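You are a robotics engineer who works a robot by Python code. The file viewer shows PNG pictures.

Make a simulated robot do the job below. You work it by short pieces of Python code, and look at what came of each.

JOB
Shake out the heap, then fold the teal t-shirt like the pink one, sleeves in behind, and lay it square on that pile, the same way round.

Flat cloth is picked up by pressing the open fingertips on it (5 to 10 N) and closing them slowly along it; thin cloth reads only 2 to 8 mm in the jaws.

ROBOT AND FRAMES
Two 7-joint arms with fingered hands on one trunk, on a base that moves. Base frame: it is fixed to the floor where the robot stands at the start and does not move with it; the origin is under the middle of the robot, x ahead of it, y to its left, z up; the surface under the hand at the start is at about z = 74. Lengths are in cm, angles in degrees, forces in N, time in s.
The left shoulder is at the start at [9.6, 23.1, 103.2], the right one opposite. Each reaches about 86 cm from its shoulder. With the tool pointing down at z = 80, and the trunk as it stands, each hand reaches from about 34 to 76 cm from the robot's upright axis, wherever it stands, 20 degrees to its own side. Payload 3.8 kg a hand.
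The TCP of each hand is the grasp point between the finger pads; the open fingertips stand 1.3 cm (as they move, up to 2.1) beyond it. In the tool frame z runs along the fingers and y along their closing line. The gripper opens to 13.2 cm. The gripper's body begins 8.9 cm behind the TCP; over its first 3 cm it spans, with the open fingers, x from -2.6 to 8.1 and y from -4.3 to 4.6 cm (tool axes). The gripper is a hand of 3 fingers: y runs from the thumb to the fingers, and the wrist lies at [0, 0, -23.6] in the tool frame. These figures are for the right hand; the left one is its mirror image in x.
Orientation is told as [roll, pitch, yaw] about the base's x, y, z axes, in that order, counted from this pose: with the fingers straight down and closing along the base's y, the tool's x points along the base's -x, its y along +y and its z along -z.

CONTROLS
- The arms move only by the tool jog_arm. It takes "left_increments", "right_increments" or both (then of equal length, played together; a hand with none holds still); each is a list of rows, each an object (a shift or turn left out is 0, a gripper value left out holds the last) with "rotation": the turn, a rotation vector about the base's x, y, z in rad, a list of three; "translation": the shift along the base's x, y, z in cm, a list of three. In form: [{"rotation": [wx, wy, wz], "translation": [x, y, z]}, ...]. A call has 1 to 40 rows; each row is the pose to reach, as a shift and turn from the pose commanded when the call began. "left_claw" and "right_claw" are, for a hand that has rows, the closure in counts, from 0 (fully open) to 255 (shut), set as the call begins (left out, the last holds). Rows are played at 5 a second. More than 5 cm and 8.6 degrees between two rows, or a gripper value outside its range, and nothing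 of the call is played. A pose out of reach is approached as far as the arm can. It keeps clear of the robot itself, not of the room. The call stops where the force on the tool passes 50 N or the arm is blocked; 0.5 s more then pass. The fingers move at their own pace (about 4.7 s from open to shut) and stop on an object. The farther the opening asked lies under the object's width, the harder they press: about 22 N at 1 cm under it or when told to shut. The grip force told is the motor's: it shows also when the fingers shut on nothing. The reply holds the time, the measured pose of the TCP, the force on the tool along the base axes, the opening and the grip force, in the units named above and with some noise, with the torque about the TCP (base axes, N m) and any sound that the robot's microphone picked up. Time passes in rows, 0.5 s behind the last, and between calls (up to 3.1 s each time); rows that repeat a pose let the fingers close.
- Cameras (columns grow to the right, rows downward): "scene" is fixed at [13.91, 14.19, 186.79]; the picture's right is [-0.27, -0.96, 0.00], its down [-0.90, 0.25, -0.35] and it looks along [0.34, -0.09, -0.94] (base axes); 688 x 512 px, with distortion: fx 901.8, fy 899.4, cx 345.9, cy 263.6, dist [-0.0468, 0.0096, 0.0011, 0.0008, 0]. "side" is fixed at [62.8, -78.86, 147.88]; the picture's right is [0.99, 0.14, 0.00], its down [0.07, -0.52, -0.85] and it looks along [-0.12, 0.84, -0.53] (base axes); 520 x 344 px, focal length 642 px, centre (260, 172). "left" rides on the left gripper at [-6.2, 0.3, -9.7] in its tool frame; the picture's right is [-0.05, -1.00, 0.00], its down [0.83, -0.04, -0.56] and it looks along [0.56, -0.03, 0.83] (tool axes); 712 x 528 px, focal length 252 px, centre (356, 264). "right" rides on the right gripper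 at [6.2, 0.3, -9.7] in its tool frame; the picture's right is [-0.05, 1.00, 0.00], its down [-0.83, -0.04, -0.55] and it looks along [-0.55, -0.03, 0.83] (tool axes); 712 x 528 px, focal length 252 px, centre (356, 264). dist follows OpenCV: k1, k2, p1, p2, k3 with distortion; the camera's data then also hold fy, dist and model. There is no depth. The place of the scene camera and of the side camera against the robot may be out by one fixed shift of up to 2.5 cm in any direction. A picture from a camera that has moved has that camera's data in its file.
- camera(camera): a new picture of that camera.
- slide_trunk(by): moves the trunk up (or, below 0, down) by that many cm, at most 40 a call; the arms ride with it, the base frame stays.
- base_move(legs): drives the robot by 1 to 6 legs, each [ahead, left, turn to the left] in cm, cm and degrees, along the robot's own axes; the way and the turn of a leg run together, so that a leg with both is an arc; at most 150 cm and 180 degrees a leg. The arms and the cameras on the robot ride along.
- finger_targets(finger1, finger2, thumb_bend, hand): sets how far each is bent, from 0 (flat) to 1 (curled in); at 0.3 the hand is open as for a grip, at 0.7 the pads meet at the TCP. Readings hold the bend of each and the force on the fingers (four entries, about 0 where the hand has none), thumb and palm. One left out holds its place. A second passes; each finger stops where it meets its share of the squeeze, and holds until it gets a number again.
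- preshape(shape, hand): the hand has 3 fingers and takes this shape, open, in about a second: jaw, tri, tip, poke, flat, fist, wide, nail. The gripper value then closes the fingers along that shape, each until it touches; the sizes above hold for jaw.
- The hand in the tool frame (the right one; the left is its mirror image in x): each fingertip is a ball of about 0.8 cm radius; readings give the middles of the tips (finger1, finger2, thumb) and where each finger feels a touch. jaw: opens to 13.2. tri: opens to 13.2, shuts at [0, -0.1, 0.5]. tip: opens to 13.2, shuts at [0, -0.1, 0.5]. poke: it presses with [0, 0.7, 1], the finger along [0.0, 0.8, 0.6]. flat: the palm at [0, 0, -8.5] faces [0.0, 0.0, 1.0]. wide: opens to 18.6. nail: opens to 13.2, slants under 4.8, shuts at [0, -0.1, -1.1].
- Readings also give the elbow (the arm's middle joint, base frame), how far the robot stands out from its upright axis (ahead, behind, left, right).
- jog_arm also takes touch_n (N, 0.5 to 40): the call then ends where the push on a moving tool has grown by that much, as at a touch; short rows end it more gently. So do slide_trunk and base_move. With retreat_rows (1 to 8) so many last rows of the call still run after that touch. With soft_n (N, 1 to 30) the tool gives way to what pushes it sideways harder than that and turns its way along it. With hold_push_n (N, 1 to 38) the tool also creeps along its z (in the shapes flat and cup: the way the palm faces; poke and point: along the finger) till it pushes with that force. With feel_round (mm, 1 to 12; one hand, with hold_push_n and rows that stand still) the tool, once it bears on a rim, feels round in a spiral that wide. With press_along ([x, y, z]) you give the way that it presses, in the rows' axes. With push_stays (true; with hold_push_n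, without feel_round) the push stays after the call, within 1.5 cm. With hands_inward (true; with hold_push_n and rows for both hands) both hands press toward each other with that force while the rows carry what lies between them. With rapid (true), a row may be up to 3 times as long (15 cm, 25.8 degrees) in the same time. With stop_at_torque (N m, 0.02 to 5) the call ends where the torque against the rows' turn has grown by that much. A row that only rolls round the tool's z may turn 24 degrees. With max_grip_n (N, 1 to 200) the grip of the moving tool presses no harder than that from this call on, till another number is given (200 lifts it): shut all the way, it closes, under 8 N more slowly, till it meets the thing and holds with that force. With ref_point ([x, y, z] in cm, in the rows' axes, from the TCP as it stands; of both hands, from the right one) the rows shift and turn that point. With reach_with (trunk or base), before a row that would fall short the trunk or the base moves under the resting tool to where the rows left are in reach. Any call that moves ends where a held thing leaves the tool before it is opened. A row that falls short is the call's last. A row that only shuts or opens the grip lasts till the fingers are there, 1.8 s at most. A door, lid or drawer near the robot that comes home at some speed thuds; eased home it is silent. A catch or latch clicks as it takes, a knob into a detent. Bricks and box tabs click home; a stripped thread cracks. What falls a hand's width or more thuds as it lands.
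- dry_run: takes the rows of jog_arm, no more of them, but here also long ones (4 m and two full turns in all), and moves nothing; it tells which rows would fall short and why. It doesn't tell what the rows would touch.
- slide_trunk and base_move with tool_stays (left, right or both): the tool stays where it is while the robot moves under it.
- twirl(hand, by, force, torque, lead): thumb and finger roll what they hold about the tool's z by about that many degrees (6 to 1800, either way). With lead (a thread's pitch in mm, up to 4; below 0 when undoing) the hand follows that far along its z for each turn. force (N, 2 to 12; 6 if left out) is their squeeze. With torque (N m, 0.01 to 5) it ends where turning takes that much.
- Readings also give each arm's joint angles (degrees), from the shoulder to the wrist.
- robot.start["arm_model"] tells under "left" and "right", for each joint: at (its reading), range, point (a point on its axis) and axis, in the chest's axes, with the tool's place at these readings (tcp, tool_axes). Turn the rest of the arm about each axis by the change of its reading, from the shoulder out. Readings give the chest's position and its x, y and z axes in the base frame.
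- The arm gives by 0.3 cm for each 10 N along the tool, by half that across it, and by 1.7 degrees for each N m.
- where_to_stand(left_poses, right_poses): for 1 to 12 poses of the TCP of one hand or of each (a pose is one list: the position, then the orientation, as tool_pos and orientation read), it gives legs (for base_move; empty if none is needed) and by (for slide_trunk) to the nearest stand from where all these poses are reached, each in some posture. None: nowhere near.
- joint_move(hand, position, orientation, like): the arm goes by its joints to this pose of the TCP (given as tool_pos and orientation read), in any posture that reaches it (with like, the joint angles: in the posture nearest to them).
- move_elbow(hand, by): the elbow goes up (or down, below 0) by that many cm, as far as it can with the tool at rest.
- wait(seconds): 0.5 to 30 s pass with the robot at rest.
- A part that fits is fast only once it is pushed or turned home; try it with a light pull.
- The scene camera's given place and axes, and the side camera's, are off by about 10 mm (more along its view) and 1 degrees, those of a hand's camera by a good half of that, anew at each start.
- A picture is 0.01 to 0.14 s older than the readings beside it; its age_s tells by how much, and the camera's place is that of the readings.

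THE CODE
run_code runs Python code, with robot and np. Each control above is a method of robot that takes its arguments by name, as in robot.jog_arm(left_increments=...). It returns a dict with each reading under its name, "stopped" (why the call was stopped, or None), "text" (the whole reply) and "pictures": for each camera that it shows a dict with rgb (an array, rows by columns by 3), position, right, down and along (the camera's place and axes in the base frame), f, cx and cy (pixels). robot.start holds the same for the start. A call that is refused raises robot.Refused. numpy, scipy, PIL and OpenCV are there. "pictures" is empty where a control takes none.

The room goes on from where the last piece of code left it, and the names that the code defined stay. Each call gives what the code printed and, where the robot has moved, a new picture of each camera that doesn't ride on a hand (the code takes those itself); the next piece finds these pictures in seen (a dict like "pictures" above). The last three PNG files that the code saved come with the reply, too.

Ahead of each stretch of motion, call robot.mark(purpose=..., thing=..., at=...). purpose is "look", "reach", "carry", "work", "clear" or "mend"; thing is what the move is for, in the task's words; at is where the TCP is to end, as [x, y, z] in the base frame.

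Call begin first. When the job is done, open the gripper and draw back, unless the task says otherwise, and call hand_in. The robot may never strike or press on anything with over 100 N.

Request:
begin()

```text
The code runs in /workdir/runs/start0.
time: 0.0
left_tool_pos: [42.96, 25.34, 101.86]
left_orientation: [0.2, 0.5, 0.1]
left_contact_force: [0.0, 0.0, 0.0]
left_ft_torque: [0.0, 0.0, 0.0]
left_gripper_width: 13.19
left_grip_force: 0.0
left_shape: jaw
left_bend: [0.3, 0.3, 0.3]
left_finger forces: [0.0, 0.0, 0.0, 0.1, 0.0, 0.1]
left_fingertips: [[-1.16, 7.4, 0.51], [1.16, 7.41, 0.47], [0.08, -7.55, 0.35]]
left_joint angles: [155.7, 88.0, -92.3, 110.3, -57.7, 102.9, -33.7]
left_elbow: [25.1, 47.69, 117.59]
right_tool_pos: [53.48, -17.55, 101.33]
right_orientation: [-0.2, -0.5, -0.3]
right_contact_force: [0.0, 0.0, 0.0]
right_ft_torque: [0.0, 0.0, 0.0]
right_gripper_width: 13.19
right_grip_force: 0.1
right_shape: jaw
right_bend: [0.3, 0.3, 0.3]
right_finger forces: [0.0, 0.0, 0.0, 0.0, 0.0, 0.0]
right_fingertips: [[1.16, 7.38, 0.47], [-1.23, 7.38, 0.49], [-0.01, -7.49, 0.43]]
right_joint angles: [152.4, 66.5, -96.4, 87.0, -60.4, 97.3, 141.2]
right_elbow: [32.89, -38.6, 119.6]
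trunk travel left (down, up): [-31.5, 16.7]
robot x, y, heading: [-0.21, 0.04, -0.0]
stands out: [59.0, 29.0, 55.0, 46.0]
chest position: [5.29, -0.0, 101.53]
chest axes: [[0.8517, 0.0, -0.5241], [0.0, 1.0, 0.0], [0.5241, 0.0, 0.8517]]
at 0 s; pictures: scene, side
```

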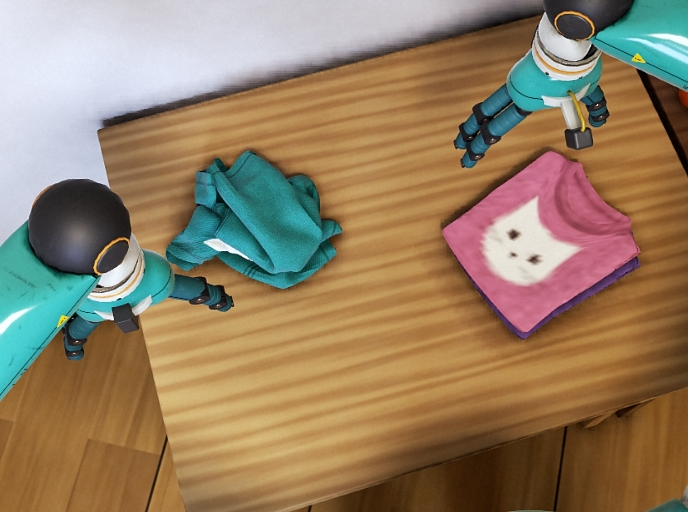

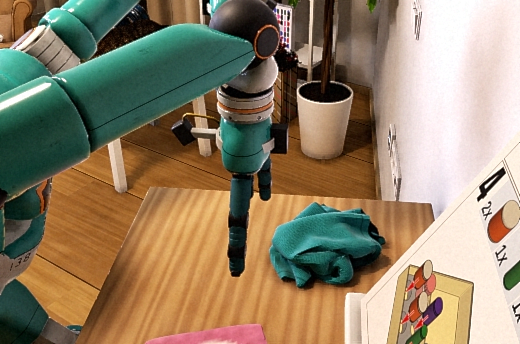

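```python
import numpy as np, cv2
from PIL import Image
print(robot.start.keys())
print({k:(v if k!='rgb' else v.shape) for k,v in robot.start['pictures']['scene'].items()})
print(robot.start['arm_model'])
P={}
for c in ['scene','side','left','right']:
    r=robot.camera(camera=c)
    P[c]=r['pictures'][c]
    print(c,{k:(v if k!='rgb' else v.shape) for k,v in P[c].items()})
def save(img,name,s=1):
    im=Image.fromarray(img)
    if s!=1: im=im.resize((int(im.width*s),int(im.height*s)),Image.LANCZOS)
    im.save(name)
save(P['scene']['rgb'],'scene.png',2)
save(P['left']['rgb'],'left.png',1.5)
save(P['right']['rgb'],'right.png',1.5)
```

```text
dict_keys(['stopped', 'text', 'time', 'left_tool_pos', 'left_orientation', 'left_contact_force', 'left_ft_torque', 'left_gripper_width', 'left_grip_force', 'left_shape', 'left_bend', 'left_finger forces', 'left_fingertips', 'left_joint angles', 'left_elbow', 'right_tool_pos', 'right_orientation', 'right_contact_force', 'right_ft_torque', 'right_gripper_width', 'right_grip_force', 'right_shape', 'right_bend', 'right_finger forces', 'right_fingertips', 'right_joint angles', 'right_elbow', 'trunk travel left (down, up)', 'robot x, y, heading', 'stands out', 'chest position', 'chest axes', 'pictures', 'arm_model'])
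{'position': array([ 13.91,  14.19, 186.79]), 'right': array([-0.2693, -0.9631,  0.    ]), 'down': array([-0.9017,  0.2521, -0.3513]), 'along': array([ 0.3383, -0.0946, -0.9363]), 'f': 901.8, 'cx': 345.9, 'cy': 263.6, 'fy': 899.4, 'dist': array([-0.0468,  0.0096,  0.0011,  0.0008,  0.    ]), 'model': 'radial', 'age_s': 0.109, 'rgb': (512, 688, 3)}
{'left': {'at': [155.66, 88.03, -92.27, 110.31, -57.66, 102.85, -33.73], 'range': [[-66.0, 170.0], [-23.0, 147.0], [-147.0, 147.0], [2.0, 144.0], [-164.0, 164.0], [-115.0, 115.0], [-172.0, 172.0]], 'point': [[2.0, 17.39, 0.0], [2.84, 23.14, 3.72], [4.15, 31.01, 9.19], [8.46, 47.72, 24.03], [12.62, 41.69, 30.79], [19.74, 25.29, 40.28], [22.58, 25.31, 35.57]], 'axis': [[0.0, -0.9553, -0.2955], [-0.9111, -0.1218, 0.3937], [-0.1352, -0.8141, -0.5648], [0.895, 0.1442, -0.4222], [-0.3517, 0.8102, -0.4689], [0.7106, 0.5572, 0.4297], [-0.5159, -0.0027, 0.8566]], 'slides': [False, False, False, False, False, False, False], 'tcp': [31.93, 25.35, 20.03], 'tool_axes': [[-0.8566, -0.0023, -0.5159], [-0.0034, 1.0, 0.0011], [0.5159, 0.0027, -0.8566]]}, 'right': {'at': [152.36, 66.52, -96.39, 86.98, -60.44, 97.3, 141.19], 'range': [[-66.0, 170.0], [-23.0, 147.0], [-147.0, 147.0], [2.0, 144.0], [-164.0, 164.0], [-115.0, 115.0], [-172.0, 172.0]], 'point': [[2.0, -17.39, 0.0], [2.95, -23.15, 3.67], [5.87, -28.51, 11.18], [14.02, -38.65, 29.86], [19.26, -33.07, 36.25], [28.64, -17.48, 45.11], [31.56, -17.5, 40.45]], 'axis': [[0.0, -0.9553, 0.2955], [0.8859, -0.1371, -0.4431], [0.3023, -0.554, 0.7757], [-0.8412, 0.2276, 0.4904], [0.4636, 0.7705, 0.4376], [-0.657, 0.6303, -0.4137], [0.5308, -0.0029, -0.8475]], 'slides': [False, False, False, False, False, False, False], 'tcp': [41.18, -17.55, 25.08], 'tool_axes': [[-0.8475, 0.0046, -0.5308], [0.0054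, 1.0, -0.0001], [0.5308, -0.0029, -0.8475]]}}
scene {'position': array([ 13.91,  14.19, 186.79]), 'right': array([-0.2693, -0.9631,  0.    ]), 'down': array([-0.9017,  0.2521, -0.3513]), 'along': array([ 0.3383, -0.0946, -0.9363]), 'f': 901.8, 'cx': 345.9, 'cy': 263.6, 'fy': 899.4, 'dist': array([-0.0468,  0.0096,  0.0011,  0.0008,  0.    ]), 'model': 'radial', 'age_s': 0.109, 'rgb': (512, 688, 3)}
side {'position': array([ 62.8 , -78.86, 147.88]), 'right': array([0.9899, 0.1417, 0.    ]), 'down': array([ 0.0747, -0.5219, -0.8497]), 'along': array([-0.1204,  0.8412, -0.5272]), 'f': 641.9, 'cx': 260.0, 'cy': 172.0, 'age_s': 0.104, 'rgb': (344, 520, 3)}
left {'position': array([ 49.41,  25.77, 111.53]), 'right': array([ 0.0536, -0.9985, -0.0027]), 'down': array([-0.825 , -0.0458,  0.5634]), 'along': array([-0.5626, -0.028 , -0.8263]), 'f': 252.3, 'cx': 356.0, 'cy': 264.0, 'age_s': 0.108, 'rgb': (528, 712, 3)}
right {'position': array([ 47.12, -17.19, 111.08]), 'right': array([ 0.057 ,  0.9984, -0.0029]), 'down': array([ 0.8263, -0.0456,  0.5615]), 'along': array([ 0.5603, -0.0344, -0.8275]), 'f': 252.3, 'cx': 356.0, 'cy': 264.0, 'age_s': 0.117, 'rgb': (528, 712, 3)}
at 0 s; pictures: scene.png, left.png, right.png
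```

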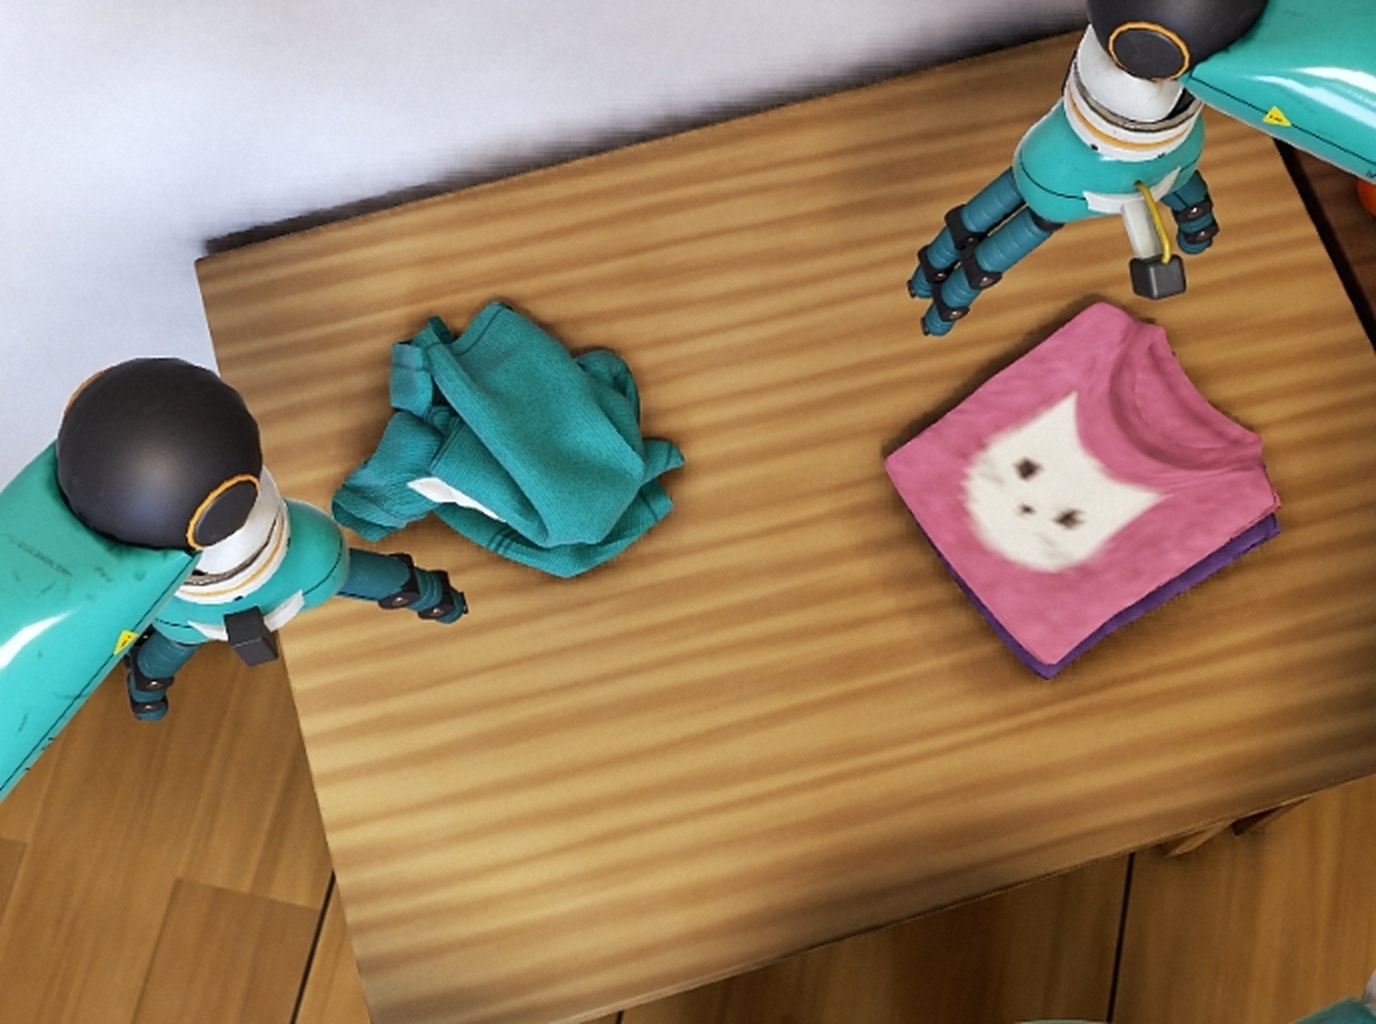

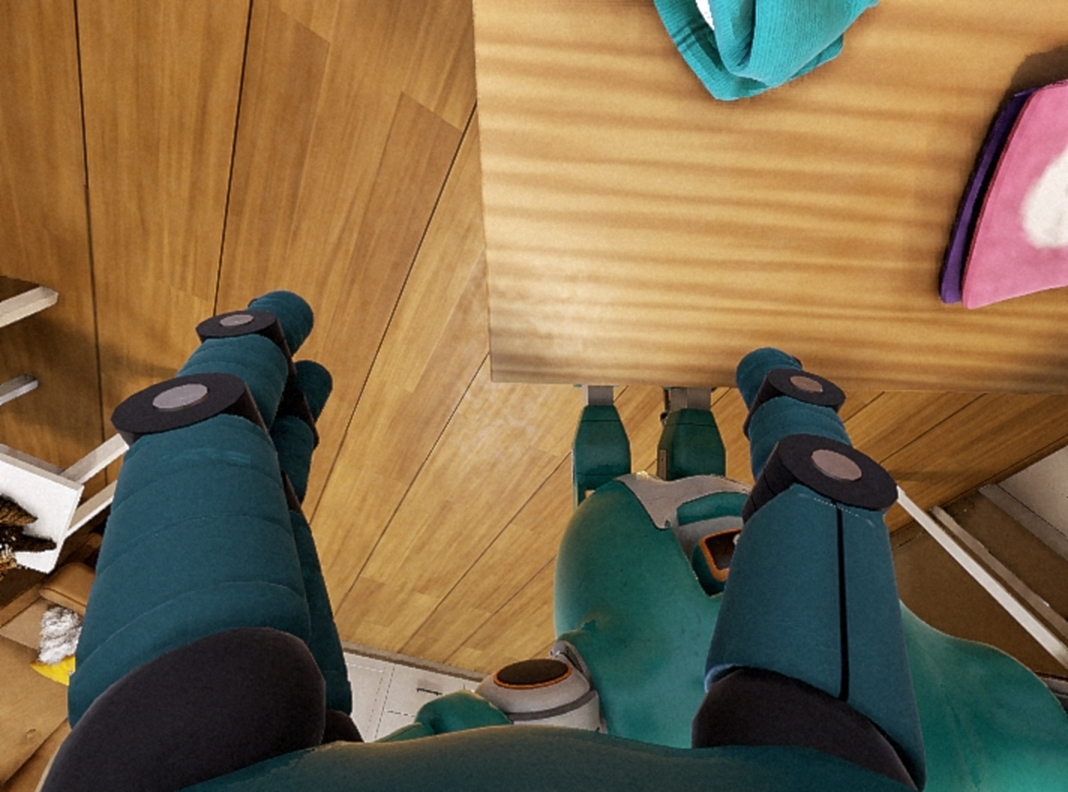

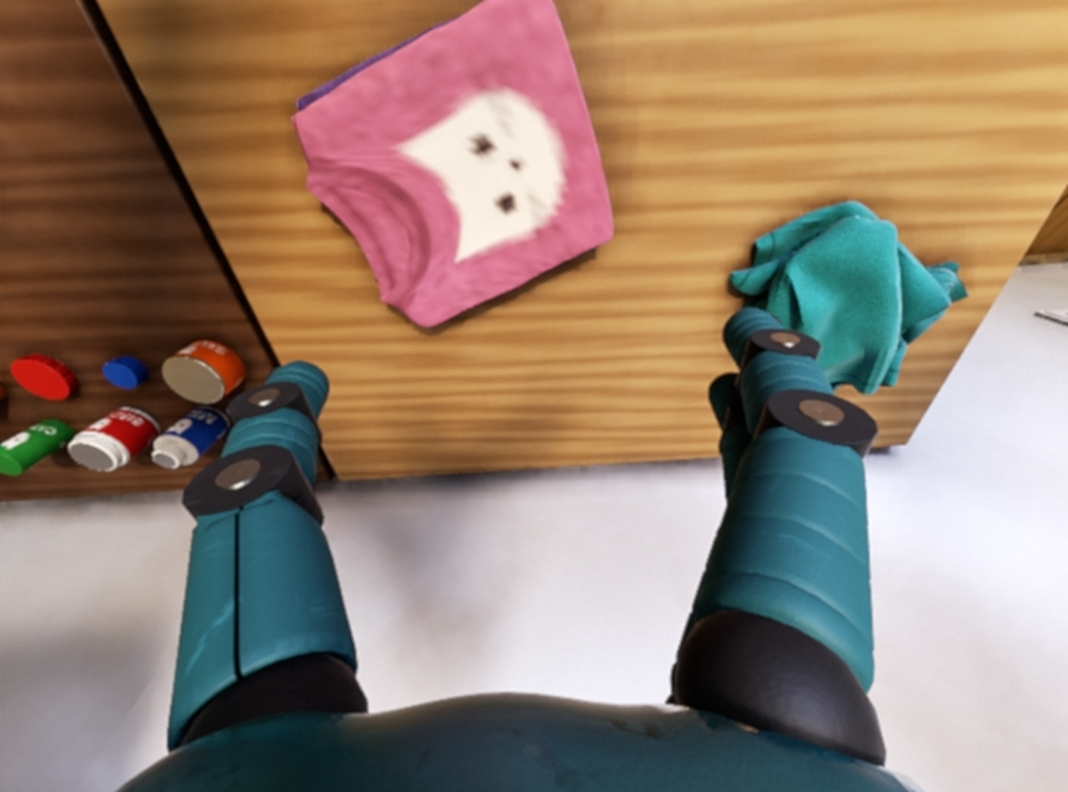

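```python
def proj(cam,pts):
    pts=np.asarray(pts,float); d=pts-cam['position']
    x=d@cam['right']; y=d@cam['down']; z=d@cam['along']
    x=x/z;y=y/z
    if 'dist' in cam and cam.get('dist') is not None:
        k1,k2,p1,p2,k3=cam['dist']; r2=x*x+y*y
        rad=1+k1*r2+k2*r2*r2+k3*r2**3
        x,y=x*rad+2*p1*x*y+p2*(r2+2*x*x), y*rad+p1*(r2+2*y*y)+2*p2*x*y
    u=cam['f']*x+cam['cx']; v=cam.get('fy',cam['f'])*y+cam['cy']
    u=np.where(z>0,u,-1e4)
    return np.stack([u,v],-1)
def ray(cam,uv):
    u,v=uv
    x=(u-cam['cx'])/cam['f']; y=(v-cam['cy'])/cam.get('fy',cam['f'])
    if 'dist' in cam and cam.get('dist') is not None:
        K=np.array([[cam['f'],0,cam['cx']],[0,cam['fy'],cam['cy']],[0,0,1]])
        x,y=cv2.undistortPoints(np.array([[[u,v]]],float),K,np.array(cam['dist']))[0,0]
    d=x*cam['right']+y*cam['down']+cam['along']
    return d/np.linalg.norm(d)
def hit(cam,uv,z=74):
    d=ray(cam,uv); t=(z-cam['position'][2])/d[2]
    return cam['position']+t*d
def tri(obs):
    A=np.zeros((3,3));b=np.zeros(3)
    for cam,uv in obs:
        d=ray(cam,uv);M=np.eye(3)-np.outer(d,d);A+=M;b+=M@cam['position']
    p=np.linalg.solve(A,b)
    return p,[float(np.linalg.norm(np.cross(p-c['position'],ray(c,uv)))) for c,uv in obs]
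def top(cam,name=None,z=74,xr=(15,90),yr=(-45,45),s=12,grid=5):
    xs=np.arange(xr[1],xr[0],-1/s); ys=np.arange(yr[1],yr[0],-1/s)
    X,Y=np.meshgrid(xs,ys,indexing='ij')
    uv=proj(cam,np.stack([X,Y,np.full_like(X,z)],-1)).astype(np.float32)
    im=cv2.remap(cam['rgb'],uv[...,0],uv[...,1],cv2.INTER_CUBIC)
    im=np.ascontiguousarray(im)
    if grid:
        ov=im.copy()
        for x in range(int(np.ceil(xr[0]/grid)*grid),int(xr[1])+1,grid):
            r=int(round((xr[1]-x)*s)); cv2.line(ov,(0,r),(im.shape[1],r),(255,255,255),1)
        for y in range(int(np.ceil(yr[0]/grid)*grid),int(yr[1])+1,grid):
            c=int(round((yr[1]-y)*s)); cv2.line(ov,(c,0),(c,im.shape[0]),(255,255,255),1)
        im=cv2.addWeighted(ov,0.3,im,0.7,0)
        for x in range(int(np.ceil(xr[0]/grid)*grid),int(xr[1])+1,grid):
            r=int(round((xr[1]-x)*s)); cv2.putText(im,str(x),(2,r-2),0,0.45,(255,255,0),1)
        for y in range(int(np.ceil(yr[0]/grid)*grid),int(yr[1])+1,grid):
            c=int(round((yr[1]-y)*s)); cv2.putText(im,str(y),(c+2,12),0,0.45,(255,255,0),1)
    if name: save(im,name)
    return im
top(P['scene'],'t1.png');top(P['right'],'t2.png');top(P['left'],'t3.png')
```

```text
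at 0 s; pictures: t1.png, t2.png, t3.png
```

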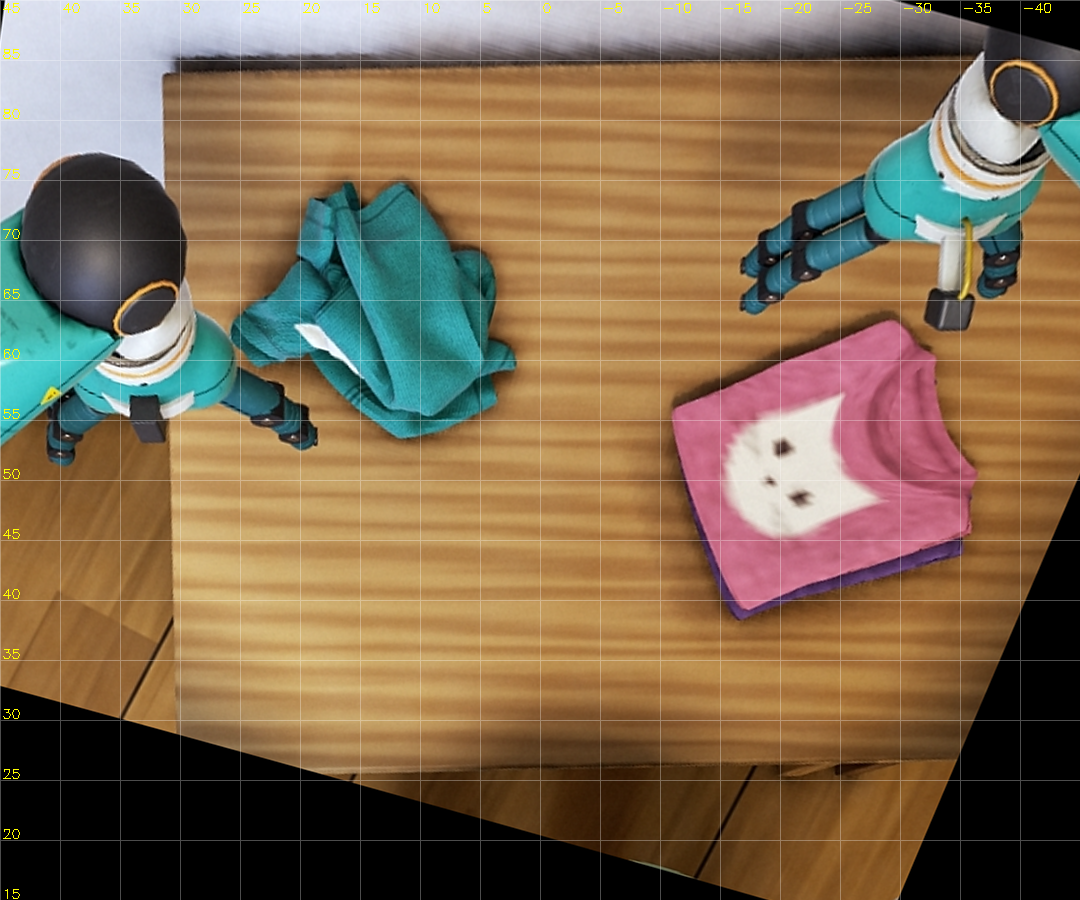

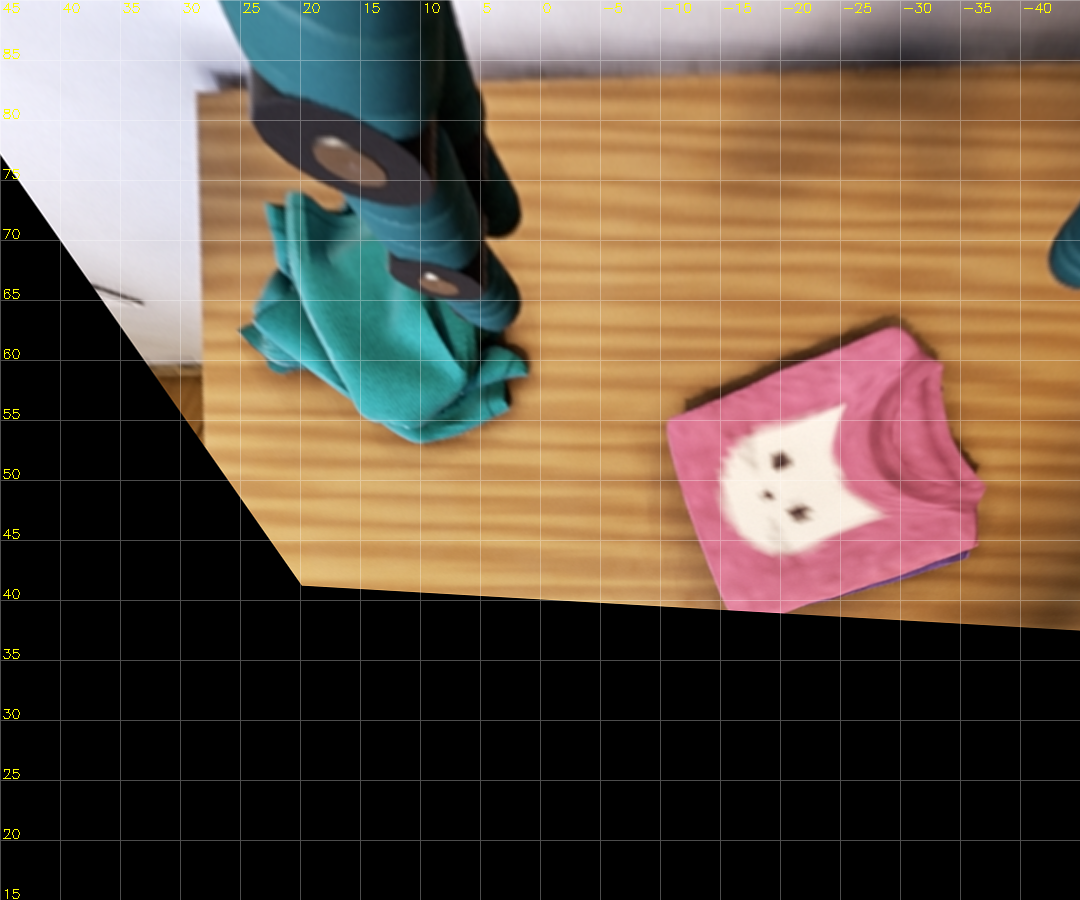

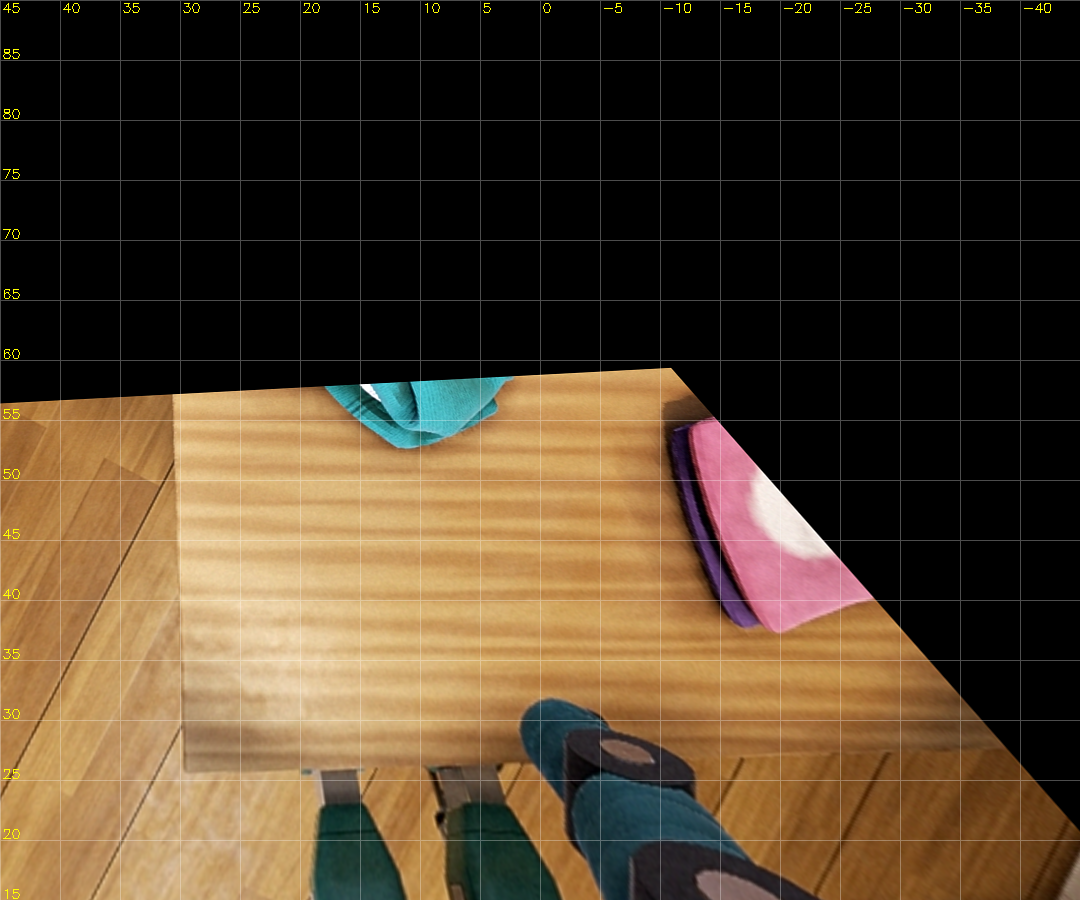

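```python
def crop(cam,box,name,s=4):
    x0,y0,x1,y1=box
    save(cam['rgb'][y0:y1,x0:x1],name,s)
def multi(c,n=6):
    ims=[robot.camera(camera=c)['pictures'][c] for i in range(n)]
    p=dict(ims[0]); p['rgb']=np.mean([i['rgb'] for i in ims],0).round().astype(np.uint8)
    return p
S=multi('scene'); D=multi('side'); R=multi('right')
crop(S,(150,130,360,310),'a.png',5.5)
crop(D,(240,180,420,310),'b.png',6)
crop(S,(425,135,660,350),'c.png',4.5)
print(robot.camera(camera='scene')['text'][:300])
```

```text
taken
at 0 s; pictures: a.png, b.png, c.png
```

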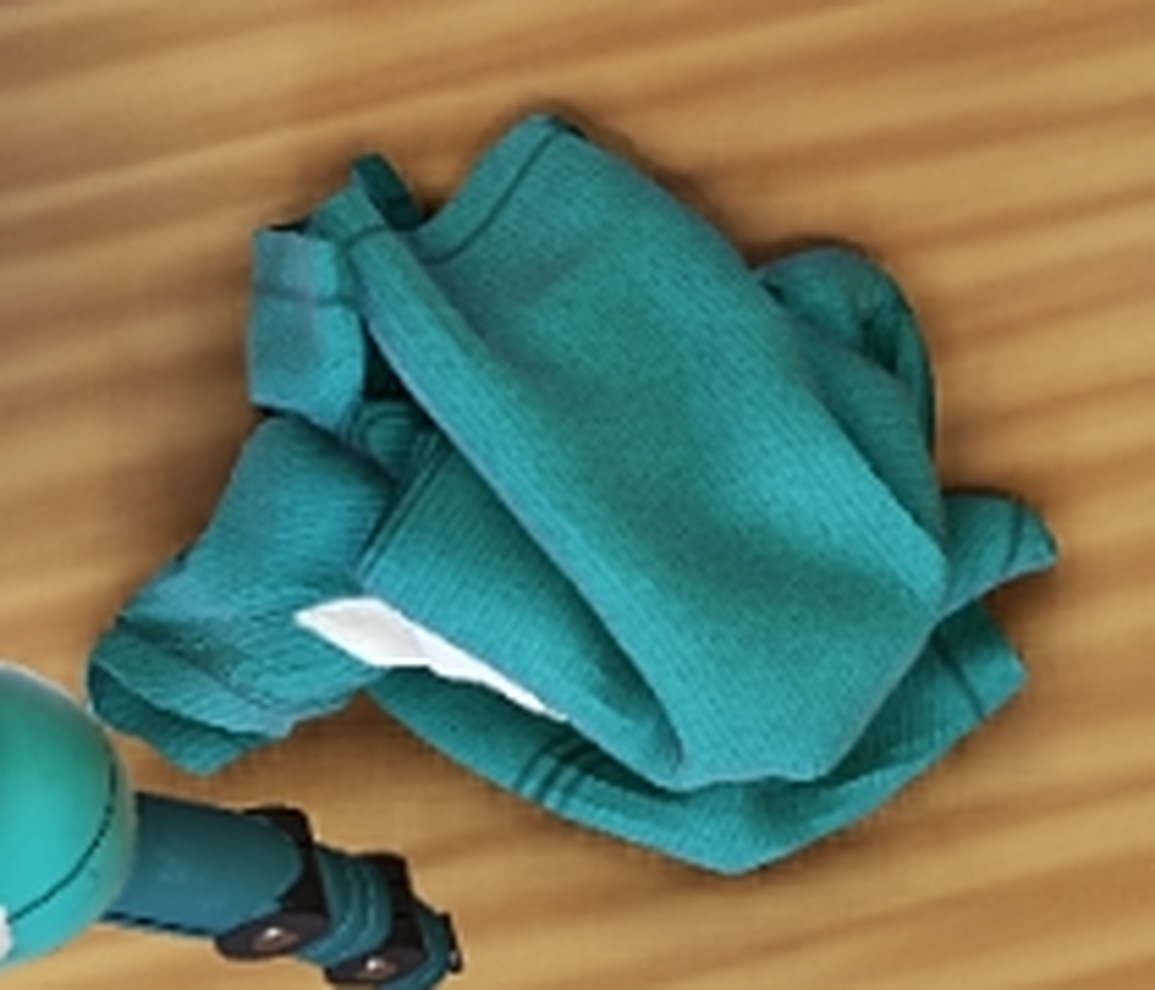

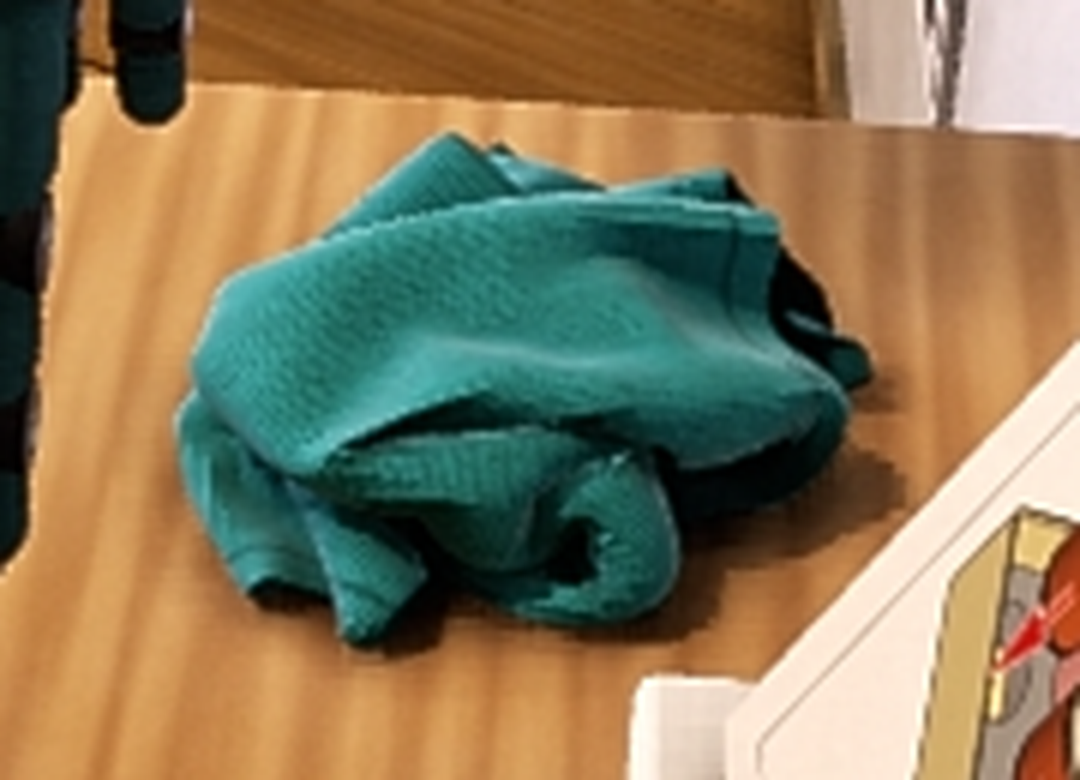

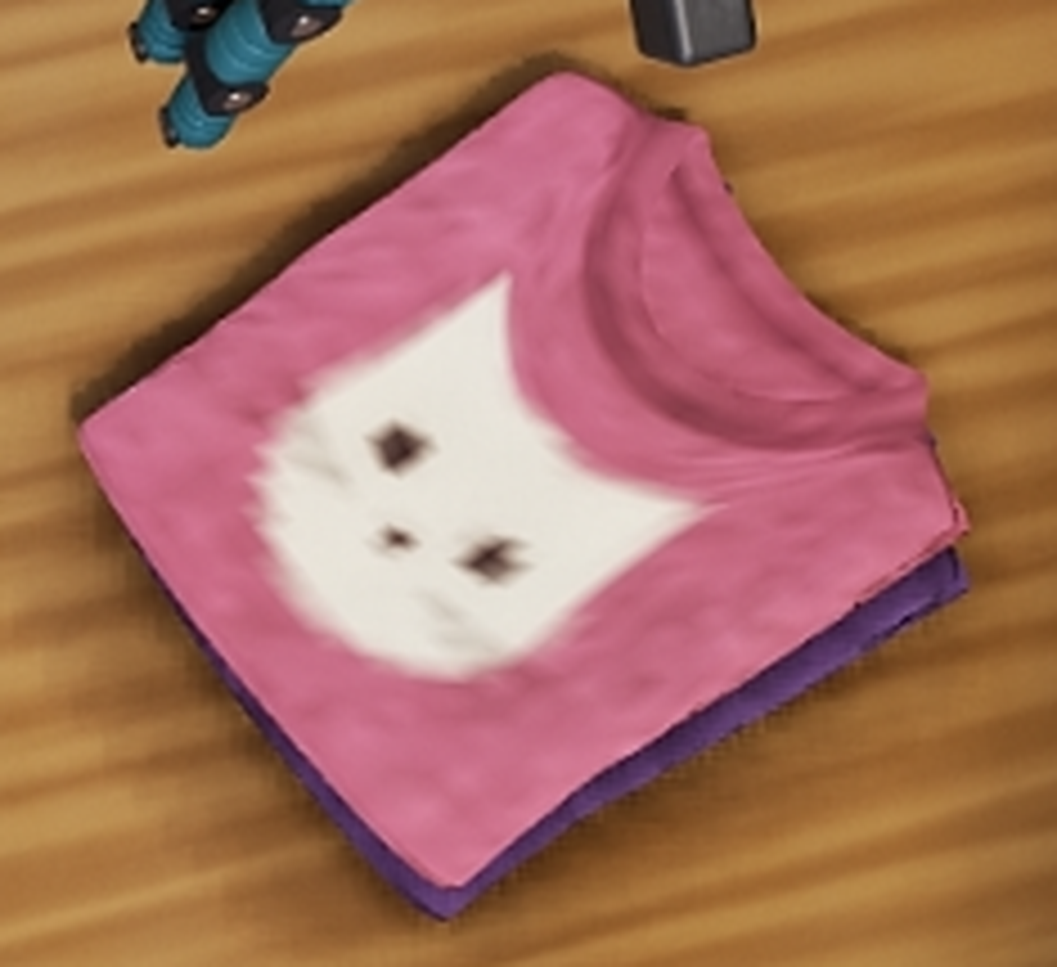

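```python
from scipy.spatial.transform import Rotation as Rot, Slerp
R0=np.array([[-1,0,0],[0,1,0],[0,0,-1.]]).T
def Rof(o): return Rot.from_euler('xyz',o,degrees=True).as_matrix()@R0
def oof(Rm): return Rot.from_matrix(Rm@R0.T).as_euler('xyz',degrees=True)
ST=robot.start
def tips(st,h):
    return np.array(st[h+'_tool_pos'])+np.array(st[h+'_fingertips'])@Rof(st[h+'_orientation']).T
def overlay(cam,pts,s=2,box=None,name=None,col=(255,0,0)):
    im=cam['rgb']; x0=y0=0
    if box: x0,y0,x1,y1=box; im=im[y0:y1,x0:x1]
    im=cv2.resize(im,None,fx=s,fy=s,interpolation=cv2.INTER_CUBIC)
    for i,uv in enumerate(proj(cam,pts)):
        c=(int(round((uv[0]-x0+.5)*s-.5)),int(round((uv[1]-y0+.5)*s-.5)))
        cv2.circle(im,c,3,col,-1); cv2.putText(im,str(i),(c[0]+5,c[1]),0,0.5,col,1)
    if name: save(im,name)
    return im
T=np.vstack([tips(ST,'left'),tips(ST,'right')]);print(T)
overlay(S,T,2,name='a.png');overlay(D,T,4,box=(150,100,400,320),name='b.png')
za=lambda u,v:(150+u/5.5-.5,130+v/5.5-.5)
zb=lambda u,v:(240+u/6-.5,180+v/6-.5)
zc=lambda u,v:(425+u/4.5-.5,135+v/4.5-.5)
for n,a,b in [('C',(370,160),(775,215)),('A',(550,115),(850,400)),('slv',(1055,550),(355,645)),('slv2',(1025,680),(255,600)),('peak',(360,585),(450,132)),('near',(735,872),(178,410)),('D',(255,235),(725,172))]:
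    print(n,tri([(S,za(*a)),(D,zb(*b))]))
for n,a,b in [('eye1',(397,447),(506,203)),('eye2',(490,560),(483,145)),('nose',(397,538),(516,164))]:
    print(n,tri([(S,zc(*a)),(R,(b[0]/1.5,b[1]/1.5))]))
print(tri([(S,zc(450,888)),(P['left'],(967/1.5,308/1.5))]))
print(tri([(S,zc(450,888)),(P['left'],(967/1.5,308/1.5))]))
print('corner',hit(D,(150,187)),hit(P['left'],(492/1.5,381/1.5)),hit(D,(432,204)),hit(S,(98,130)),hit(R,(907/1.5,443/1.5)))
crop(R,(440,110,680,300),'c.png',4.5)
```

```text
[[ 44.10281052  32.74374101 101.36572958]
 [ 41.78323455  32.74955291 101.42600828]
 [ 42.88989394  17.79113387 101.48436017]
 [ 52.36301885 -10.16573587 100.82413795]
 [ 54.75306925 -10.17832008 100.82499525]
 [ 53.45429868 -25.04142347 100.92625024]]
C (array([69.47110585, 15.59925519, 81.92111488]), [0.8781265901251544, 0.8781265901251731])
A (array([71.65009662, 11.22014344, 78.50975269]), [0.5759896078146628, 0.5759896078146753])
slv (array([58.30535978,  2.03546246, 75.60026634]), [0.6352925711416028, 0.6352925711416053])
slv2 (array([55.31647664,  3.62542053, 75.45929042]), [0.606505751512819, 0.606505751512798])
peak (array([59.37368772, 18.30537421, 81.82411319]), [0.48958676531271667, 0.4895867653126963])
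near (array([52.21837737, 11.50504169, 75.75144858]), [0.736682678169095, 0.7366826781690987])
D (array([68.25153439, 18.57130318, 81.43321703]), [1.1409331768254978, 1.1409331768254978])
eye1 (array([ 51.54007424, -19.557074  ,  76.7161728 ]), [0.3675869659916056, 0.3675869659916046])
eye2 (array([ 47.41828883, -20.85693474,  77.14677795]), [0.305752853800418, 0.30575285380040934])
nose (array([ 48.82106018, -18.52953431,  76.89402439]), [0.31561395000623443, 0.3156139500062249])
(array([ 38.41827205, -16.08406052,  77.00361979]), [0.18534389194921086, 0.18534389194921844])
(array([ 38.41827205, -16.08406052,  77.00361979]), [0.18534389194921086, 0.18534389194921844])
corner [23.86640133 29.81779774 74.        ] [25.70412756 29.513919   74.        ] [82.07193328 31.80596751 74.        ] [83.78139615 31.28628034 74.        ] [82.17557861 28.82741722 74.        ]
at 0 s; pictures: a.png, b.png, c.png
```

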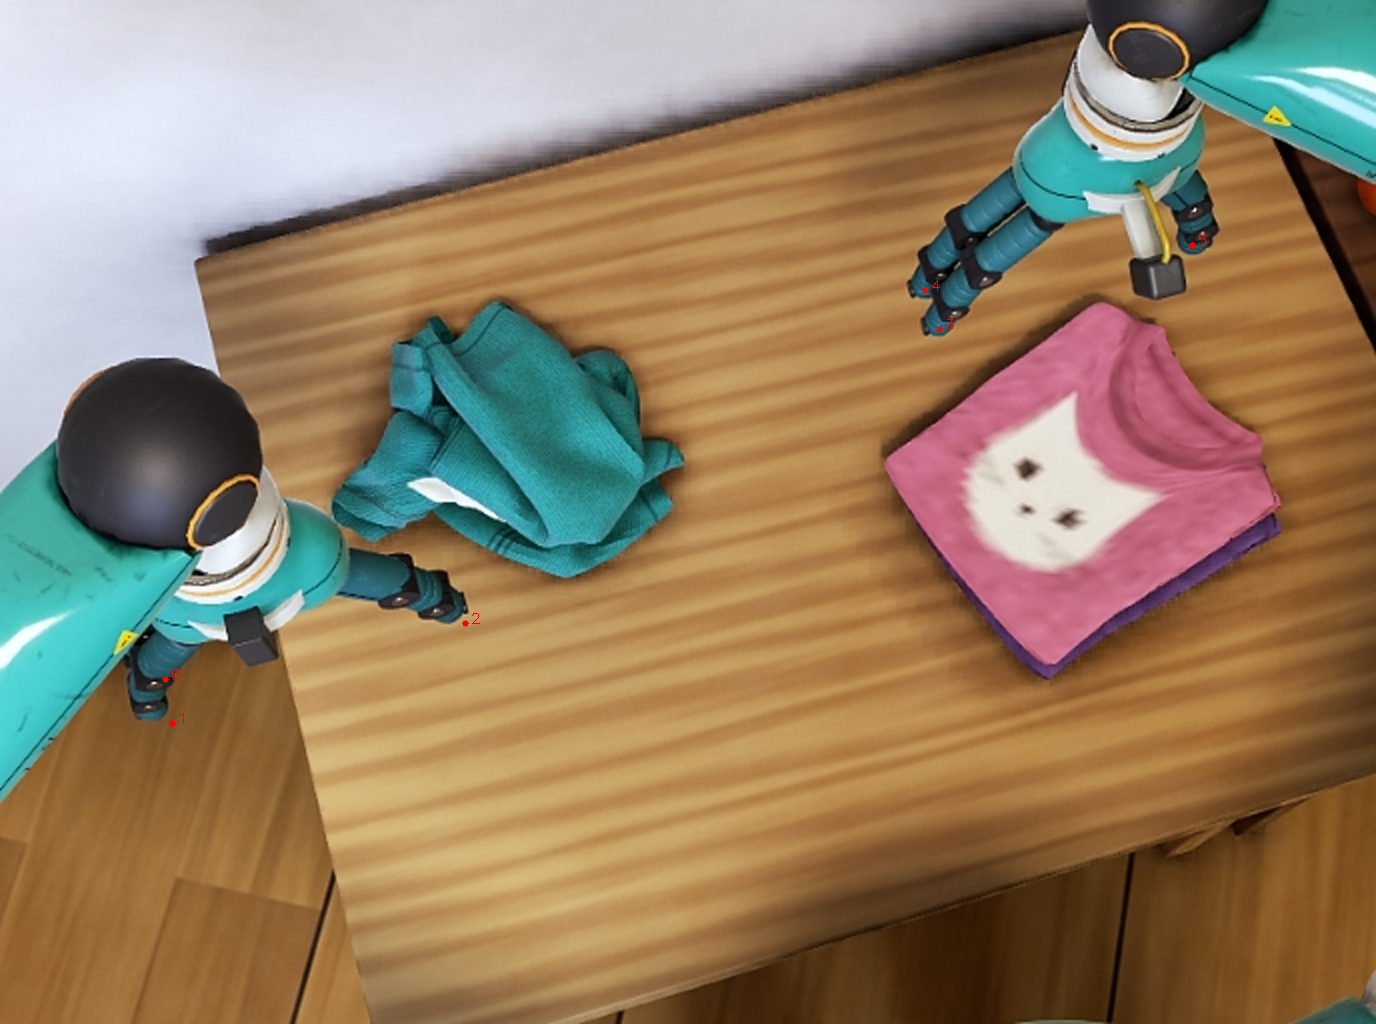

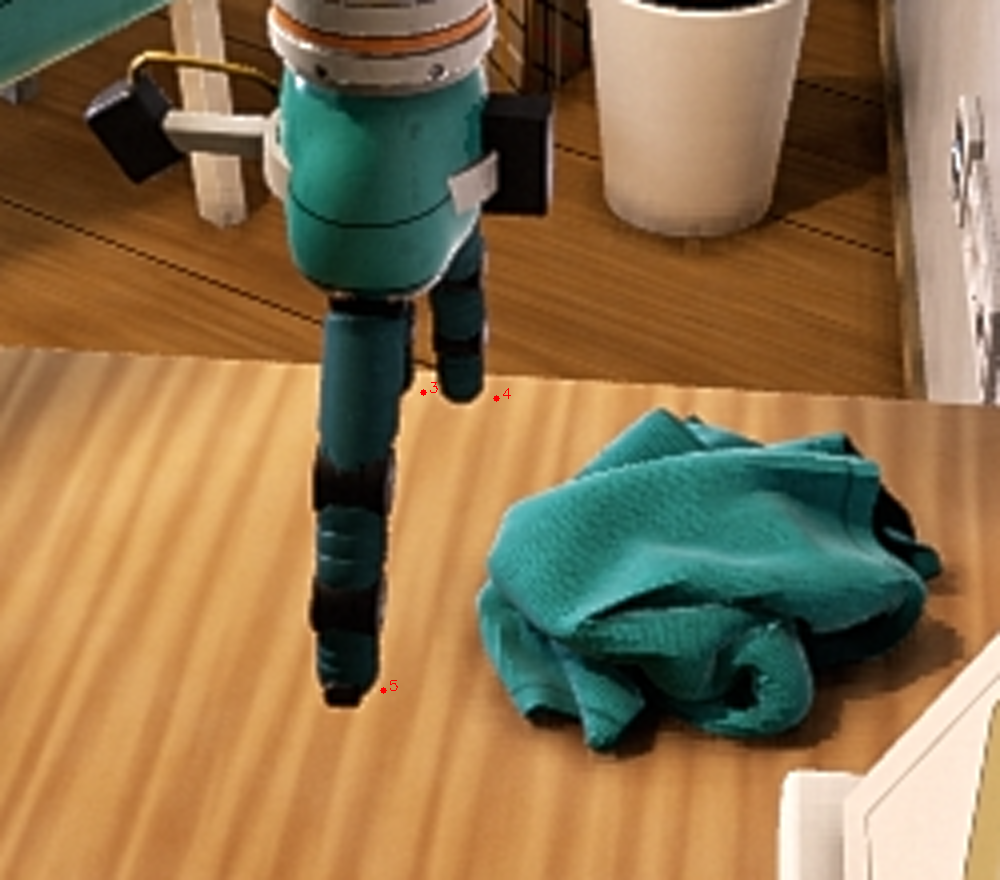

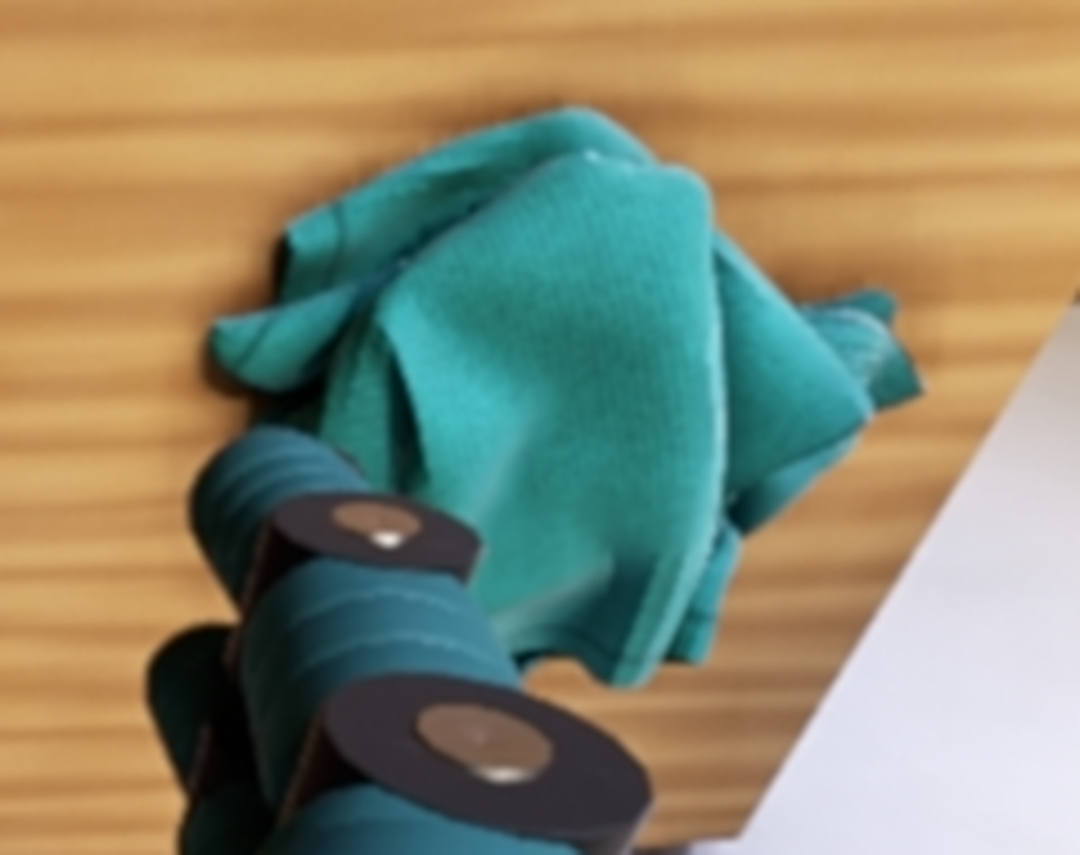

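```python
CMD={h:(np.array(ST[h+'_tool_pos'],float),Rof(ST[h+'_orientation'])) for h in ('left','right')}
def show(r):
    s='t=%s stopped=%s'%(r['time'],r['stopped'])
    for h in ('left','right'):
        s+='\n %s pos %s ori %s F %s w %s gf %s\n    j %s ff %s'%(h,r[h+'_tool_pos'],r[h+'_orientation'],r[h+'_contact_force'],r[h+'_gripper_width'],r[h+'_grip_force'],r[h+'_joint angles'],r[h+'_finger forces'])
    s+='\n chest %s base %s'%(r['chest position'],r['robot x, y, heading'])
    print(s)
def upd(r,hands=('left','right')):
    global ST
    ST=r
    for h in hands: CMD[h]=(np.array(r[h+'_tool_pos'],float),Rof(r[h+'_orientation']))
def path(h,wps,n,ease=True):
    """smooth path from the commanded pose through waypoints (pos, ori or None), n rows"""
    from scipy.interpolate import PchipInterpolator
    p0,Rm=CMD[h]; Ps=[p0];Rs=[Rm]
    for p,o in wps:
        Ps.append(np.array(p,float)); Rs.append(Rs[-1] if o is None else (Rof(o) if np.ndim(o)==1 else o))
    Ps=np.array(Ps)
    seg=[max(np.linalg.norm(Ps[i+1]-Ps[i]),np.degrees(Rot.from_matrix(Rs[i+1]@Rs[i].T).magnitude())*0.55,1e-3) for i in range(len(Ps)-1)]
    s=np.r_[0,np.cumsum(seg)];s/=s[-1]
    t=np.arange(1,n+1)/n
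    if ease: t=0.6*t+0.4*(0.5-0.5*np.cos(np.pi*t))
    t=np.clip(t,0,1)
    pp=PchipInterpolator(s,Ps)(t); rr=Slerp(s,Rot.from_matrix(np.array(Rs)))(t).as_matrix()
    return list(zip(pp,rr))
def rows(h,poses):
    p0,Rm=CMD[h]
    return [{'translation':[float(x) for x in p-p0],'rotation':[float(x) for x in Rot.from_matrix(r@Rm.T).as_rotvec()]} for p,r in poses]
def steps(h,poses):
    q=[CMD[h]]+list(poses)
    return max(np.linalg.norm(q[i+1][0]-q[i][0]) for i in range(len(poses))),max(np.degrees(Rot.from_matrix(q[i+1][1]@q[i][1].T).magnitude()) for i in range(len(poses)))
def play(L=None,Rr=None,lc=None,rc=None,quiet=False,**kw):
    a={}
    if L is not None:
        a['left_increments']=rows('left',L)
        if lc is not None:a['left_claw']=int(lc)
    if Rr is not None:
        a['right_increments']=rows('right',Rr)
        if rc is not None:a['right_claw']=int(rc)
    r=robot.jog_arm(**a,**kw)
    global ST
    ST=r
    for h,q in (('left',L),('right',Rr)):
        if q is None: continue
        err=np.linalg.norm(np.array(r[h+'_tool_pos'])-q[-1][0])
        if r['stopped'] or err>0.7 or 'hold_push_n' in kw or 'touch_n' in kw: upd(r,(h,))
        else: CMD[h]=q[-1]
    if not quiet: show(r)
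    return r
def auto(L=None,Rr=None,v=3.5,w=7.5,nmin=2):
    for n in range(nmin,41):
        a=path('left',L,n) if L else None; b=path('right',Rr,n) if Rr else None
        ok=True
        for h,q in (('left',a),('right',b)):
            if q is not None:
                d,an=steps(h,q); ok&=(d<=v and an<=w)
        if ok: return a,b
    raise Exception('too long')
def go(L=None,Rr=None,lc=None,rc=None,v=3.5,w=7.5,nmin=2,**kw):
    a,b=auto(L,Rr,v,w,nmin); return play(a,b,lc,rc,**kw)
def dry(L=None,Rr=None,v=4.5,w=8.4):
    a,b=auto(L,Rr,v,w); k={}
    if a:k['left_increments']=rows('left',a)
    if b:k['right_increments']=rows('right',b)
    r=robot.dry_run(**k); print(r['text'][:700]); return r
dry(L=[([68,16,93],[0,0,0]),([69,16,80],[0,0,0])])
dry(L=[([68,16,93],[0,-15,0]),([71,12,75],[0,-15,0])])
dry(L=[([68,16,93],[0,0,90]),([71,12,75],[0,0,90])])
dry(Rr=[([68,11,93],[0,-20,20]),([71,11,76],[0,-20,20])])
dry(Rr=[([58,3,93],[0,0,90]),([57,3,76],[0,0,90])])
```

```text
every row is in reach
left fingertips at the last pose, as now bent (base frame): [[70.2, 23.4, 79.5], [67.8, 23.4, 79.5], [69.0, 8.5, 79.6]]
every row is in reach
left fingertips at the last pose, as now bent (base frame): [[72.3, 19.4, 74.8], [70.0, 19.4, 74.2], [71.1, 4.5, 74.6]]
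every row is in reach
left fingertips at the last pose, as now bent (base frame): [[63.6, 13.2, 74.5], [63.6, 10.8, 74.5], [78.5, 12.0, 74.6]]
every row is in reach
right fingertips at the last pose, as now bent (base frame): [[67.6, 17.6, 75.1], [69.7, 18.4, 75.9], [73.7, 4.0, 75.6]]
every row is in reach
right fingertips at the last pose, as now bent (base frame): [[49.6, 1.8, 75.5], [49.6, 4.2, 75.5], [64.5, 3.0, 75.6]]
at 0 s; pictures: scene, side
```

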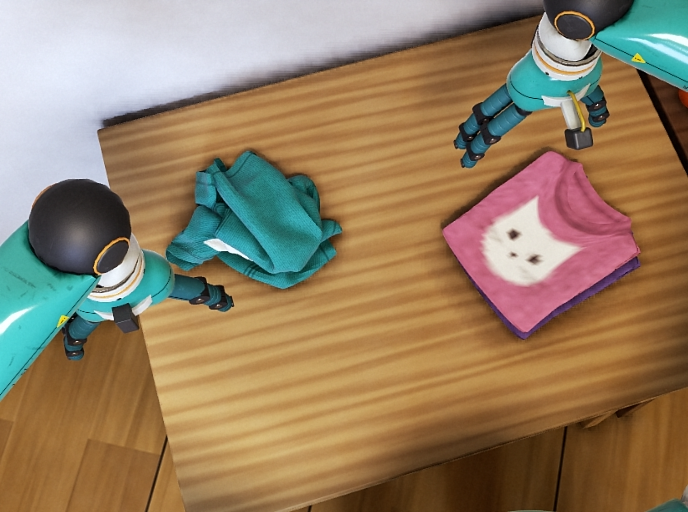

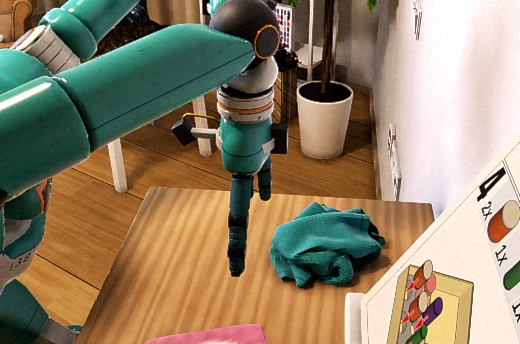

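```python
robot.mark(purpose='reach',thing='hem of the teal t-shirt in the heap',at=[70,17,91])
r=go(L=[([70,17,91],[0,0,10])],lc=70)
L1=multi('left',4)
save(L1['rgb'],'a.png',2)
top(L1,'b.png',z=79,xr=(50,82),yr=(-2,32),s=28,grid=2)
```

```text
t=2.7 stopped=None
 left pos [69.95, 17.0, 90.92] ori [0.1, 0.1, 10.0] F [0.1, -0.1, 0.0] w 9.41 gf 0.0
    j [134.3, 36.6, -96.0, 28.3, -68.4, 96.2, -60.1] ff [0.1, 0.0, 0.0, 0.0, 0.0, 0.0]
 right pos [53.49, -17.55, 101.34] ori [-0.2, -0.5, -0.3] F [0.3, -0.1, 0.0] w 13.19 gf 0.0
    j [152.3, 66.5, -96.4, 87.0, -60.5, 97.3, 141.2] ff [0.0, 0.0, 0.0, 0.0, 0.0, 0.0]
 chest [5.28, -0.0, 101.56] base [-0.21, 0.04, -0.0]
at 3 s; pictures: scene, side, a.png, b.png
```

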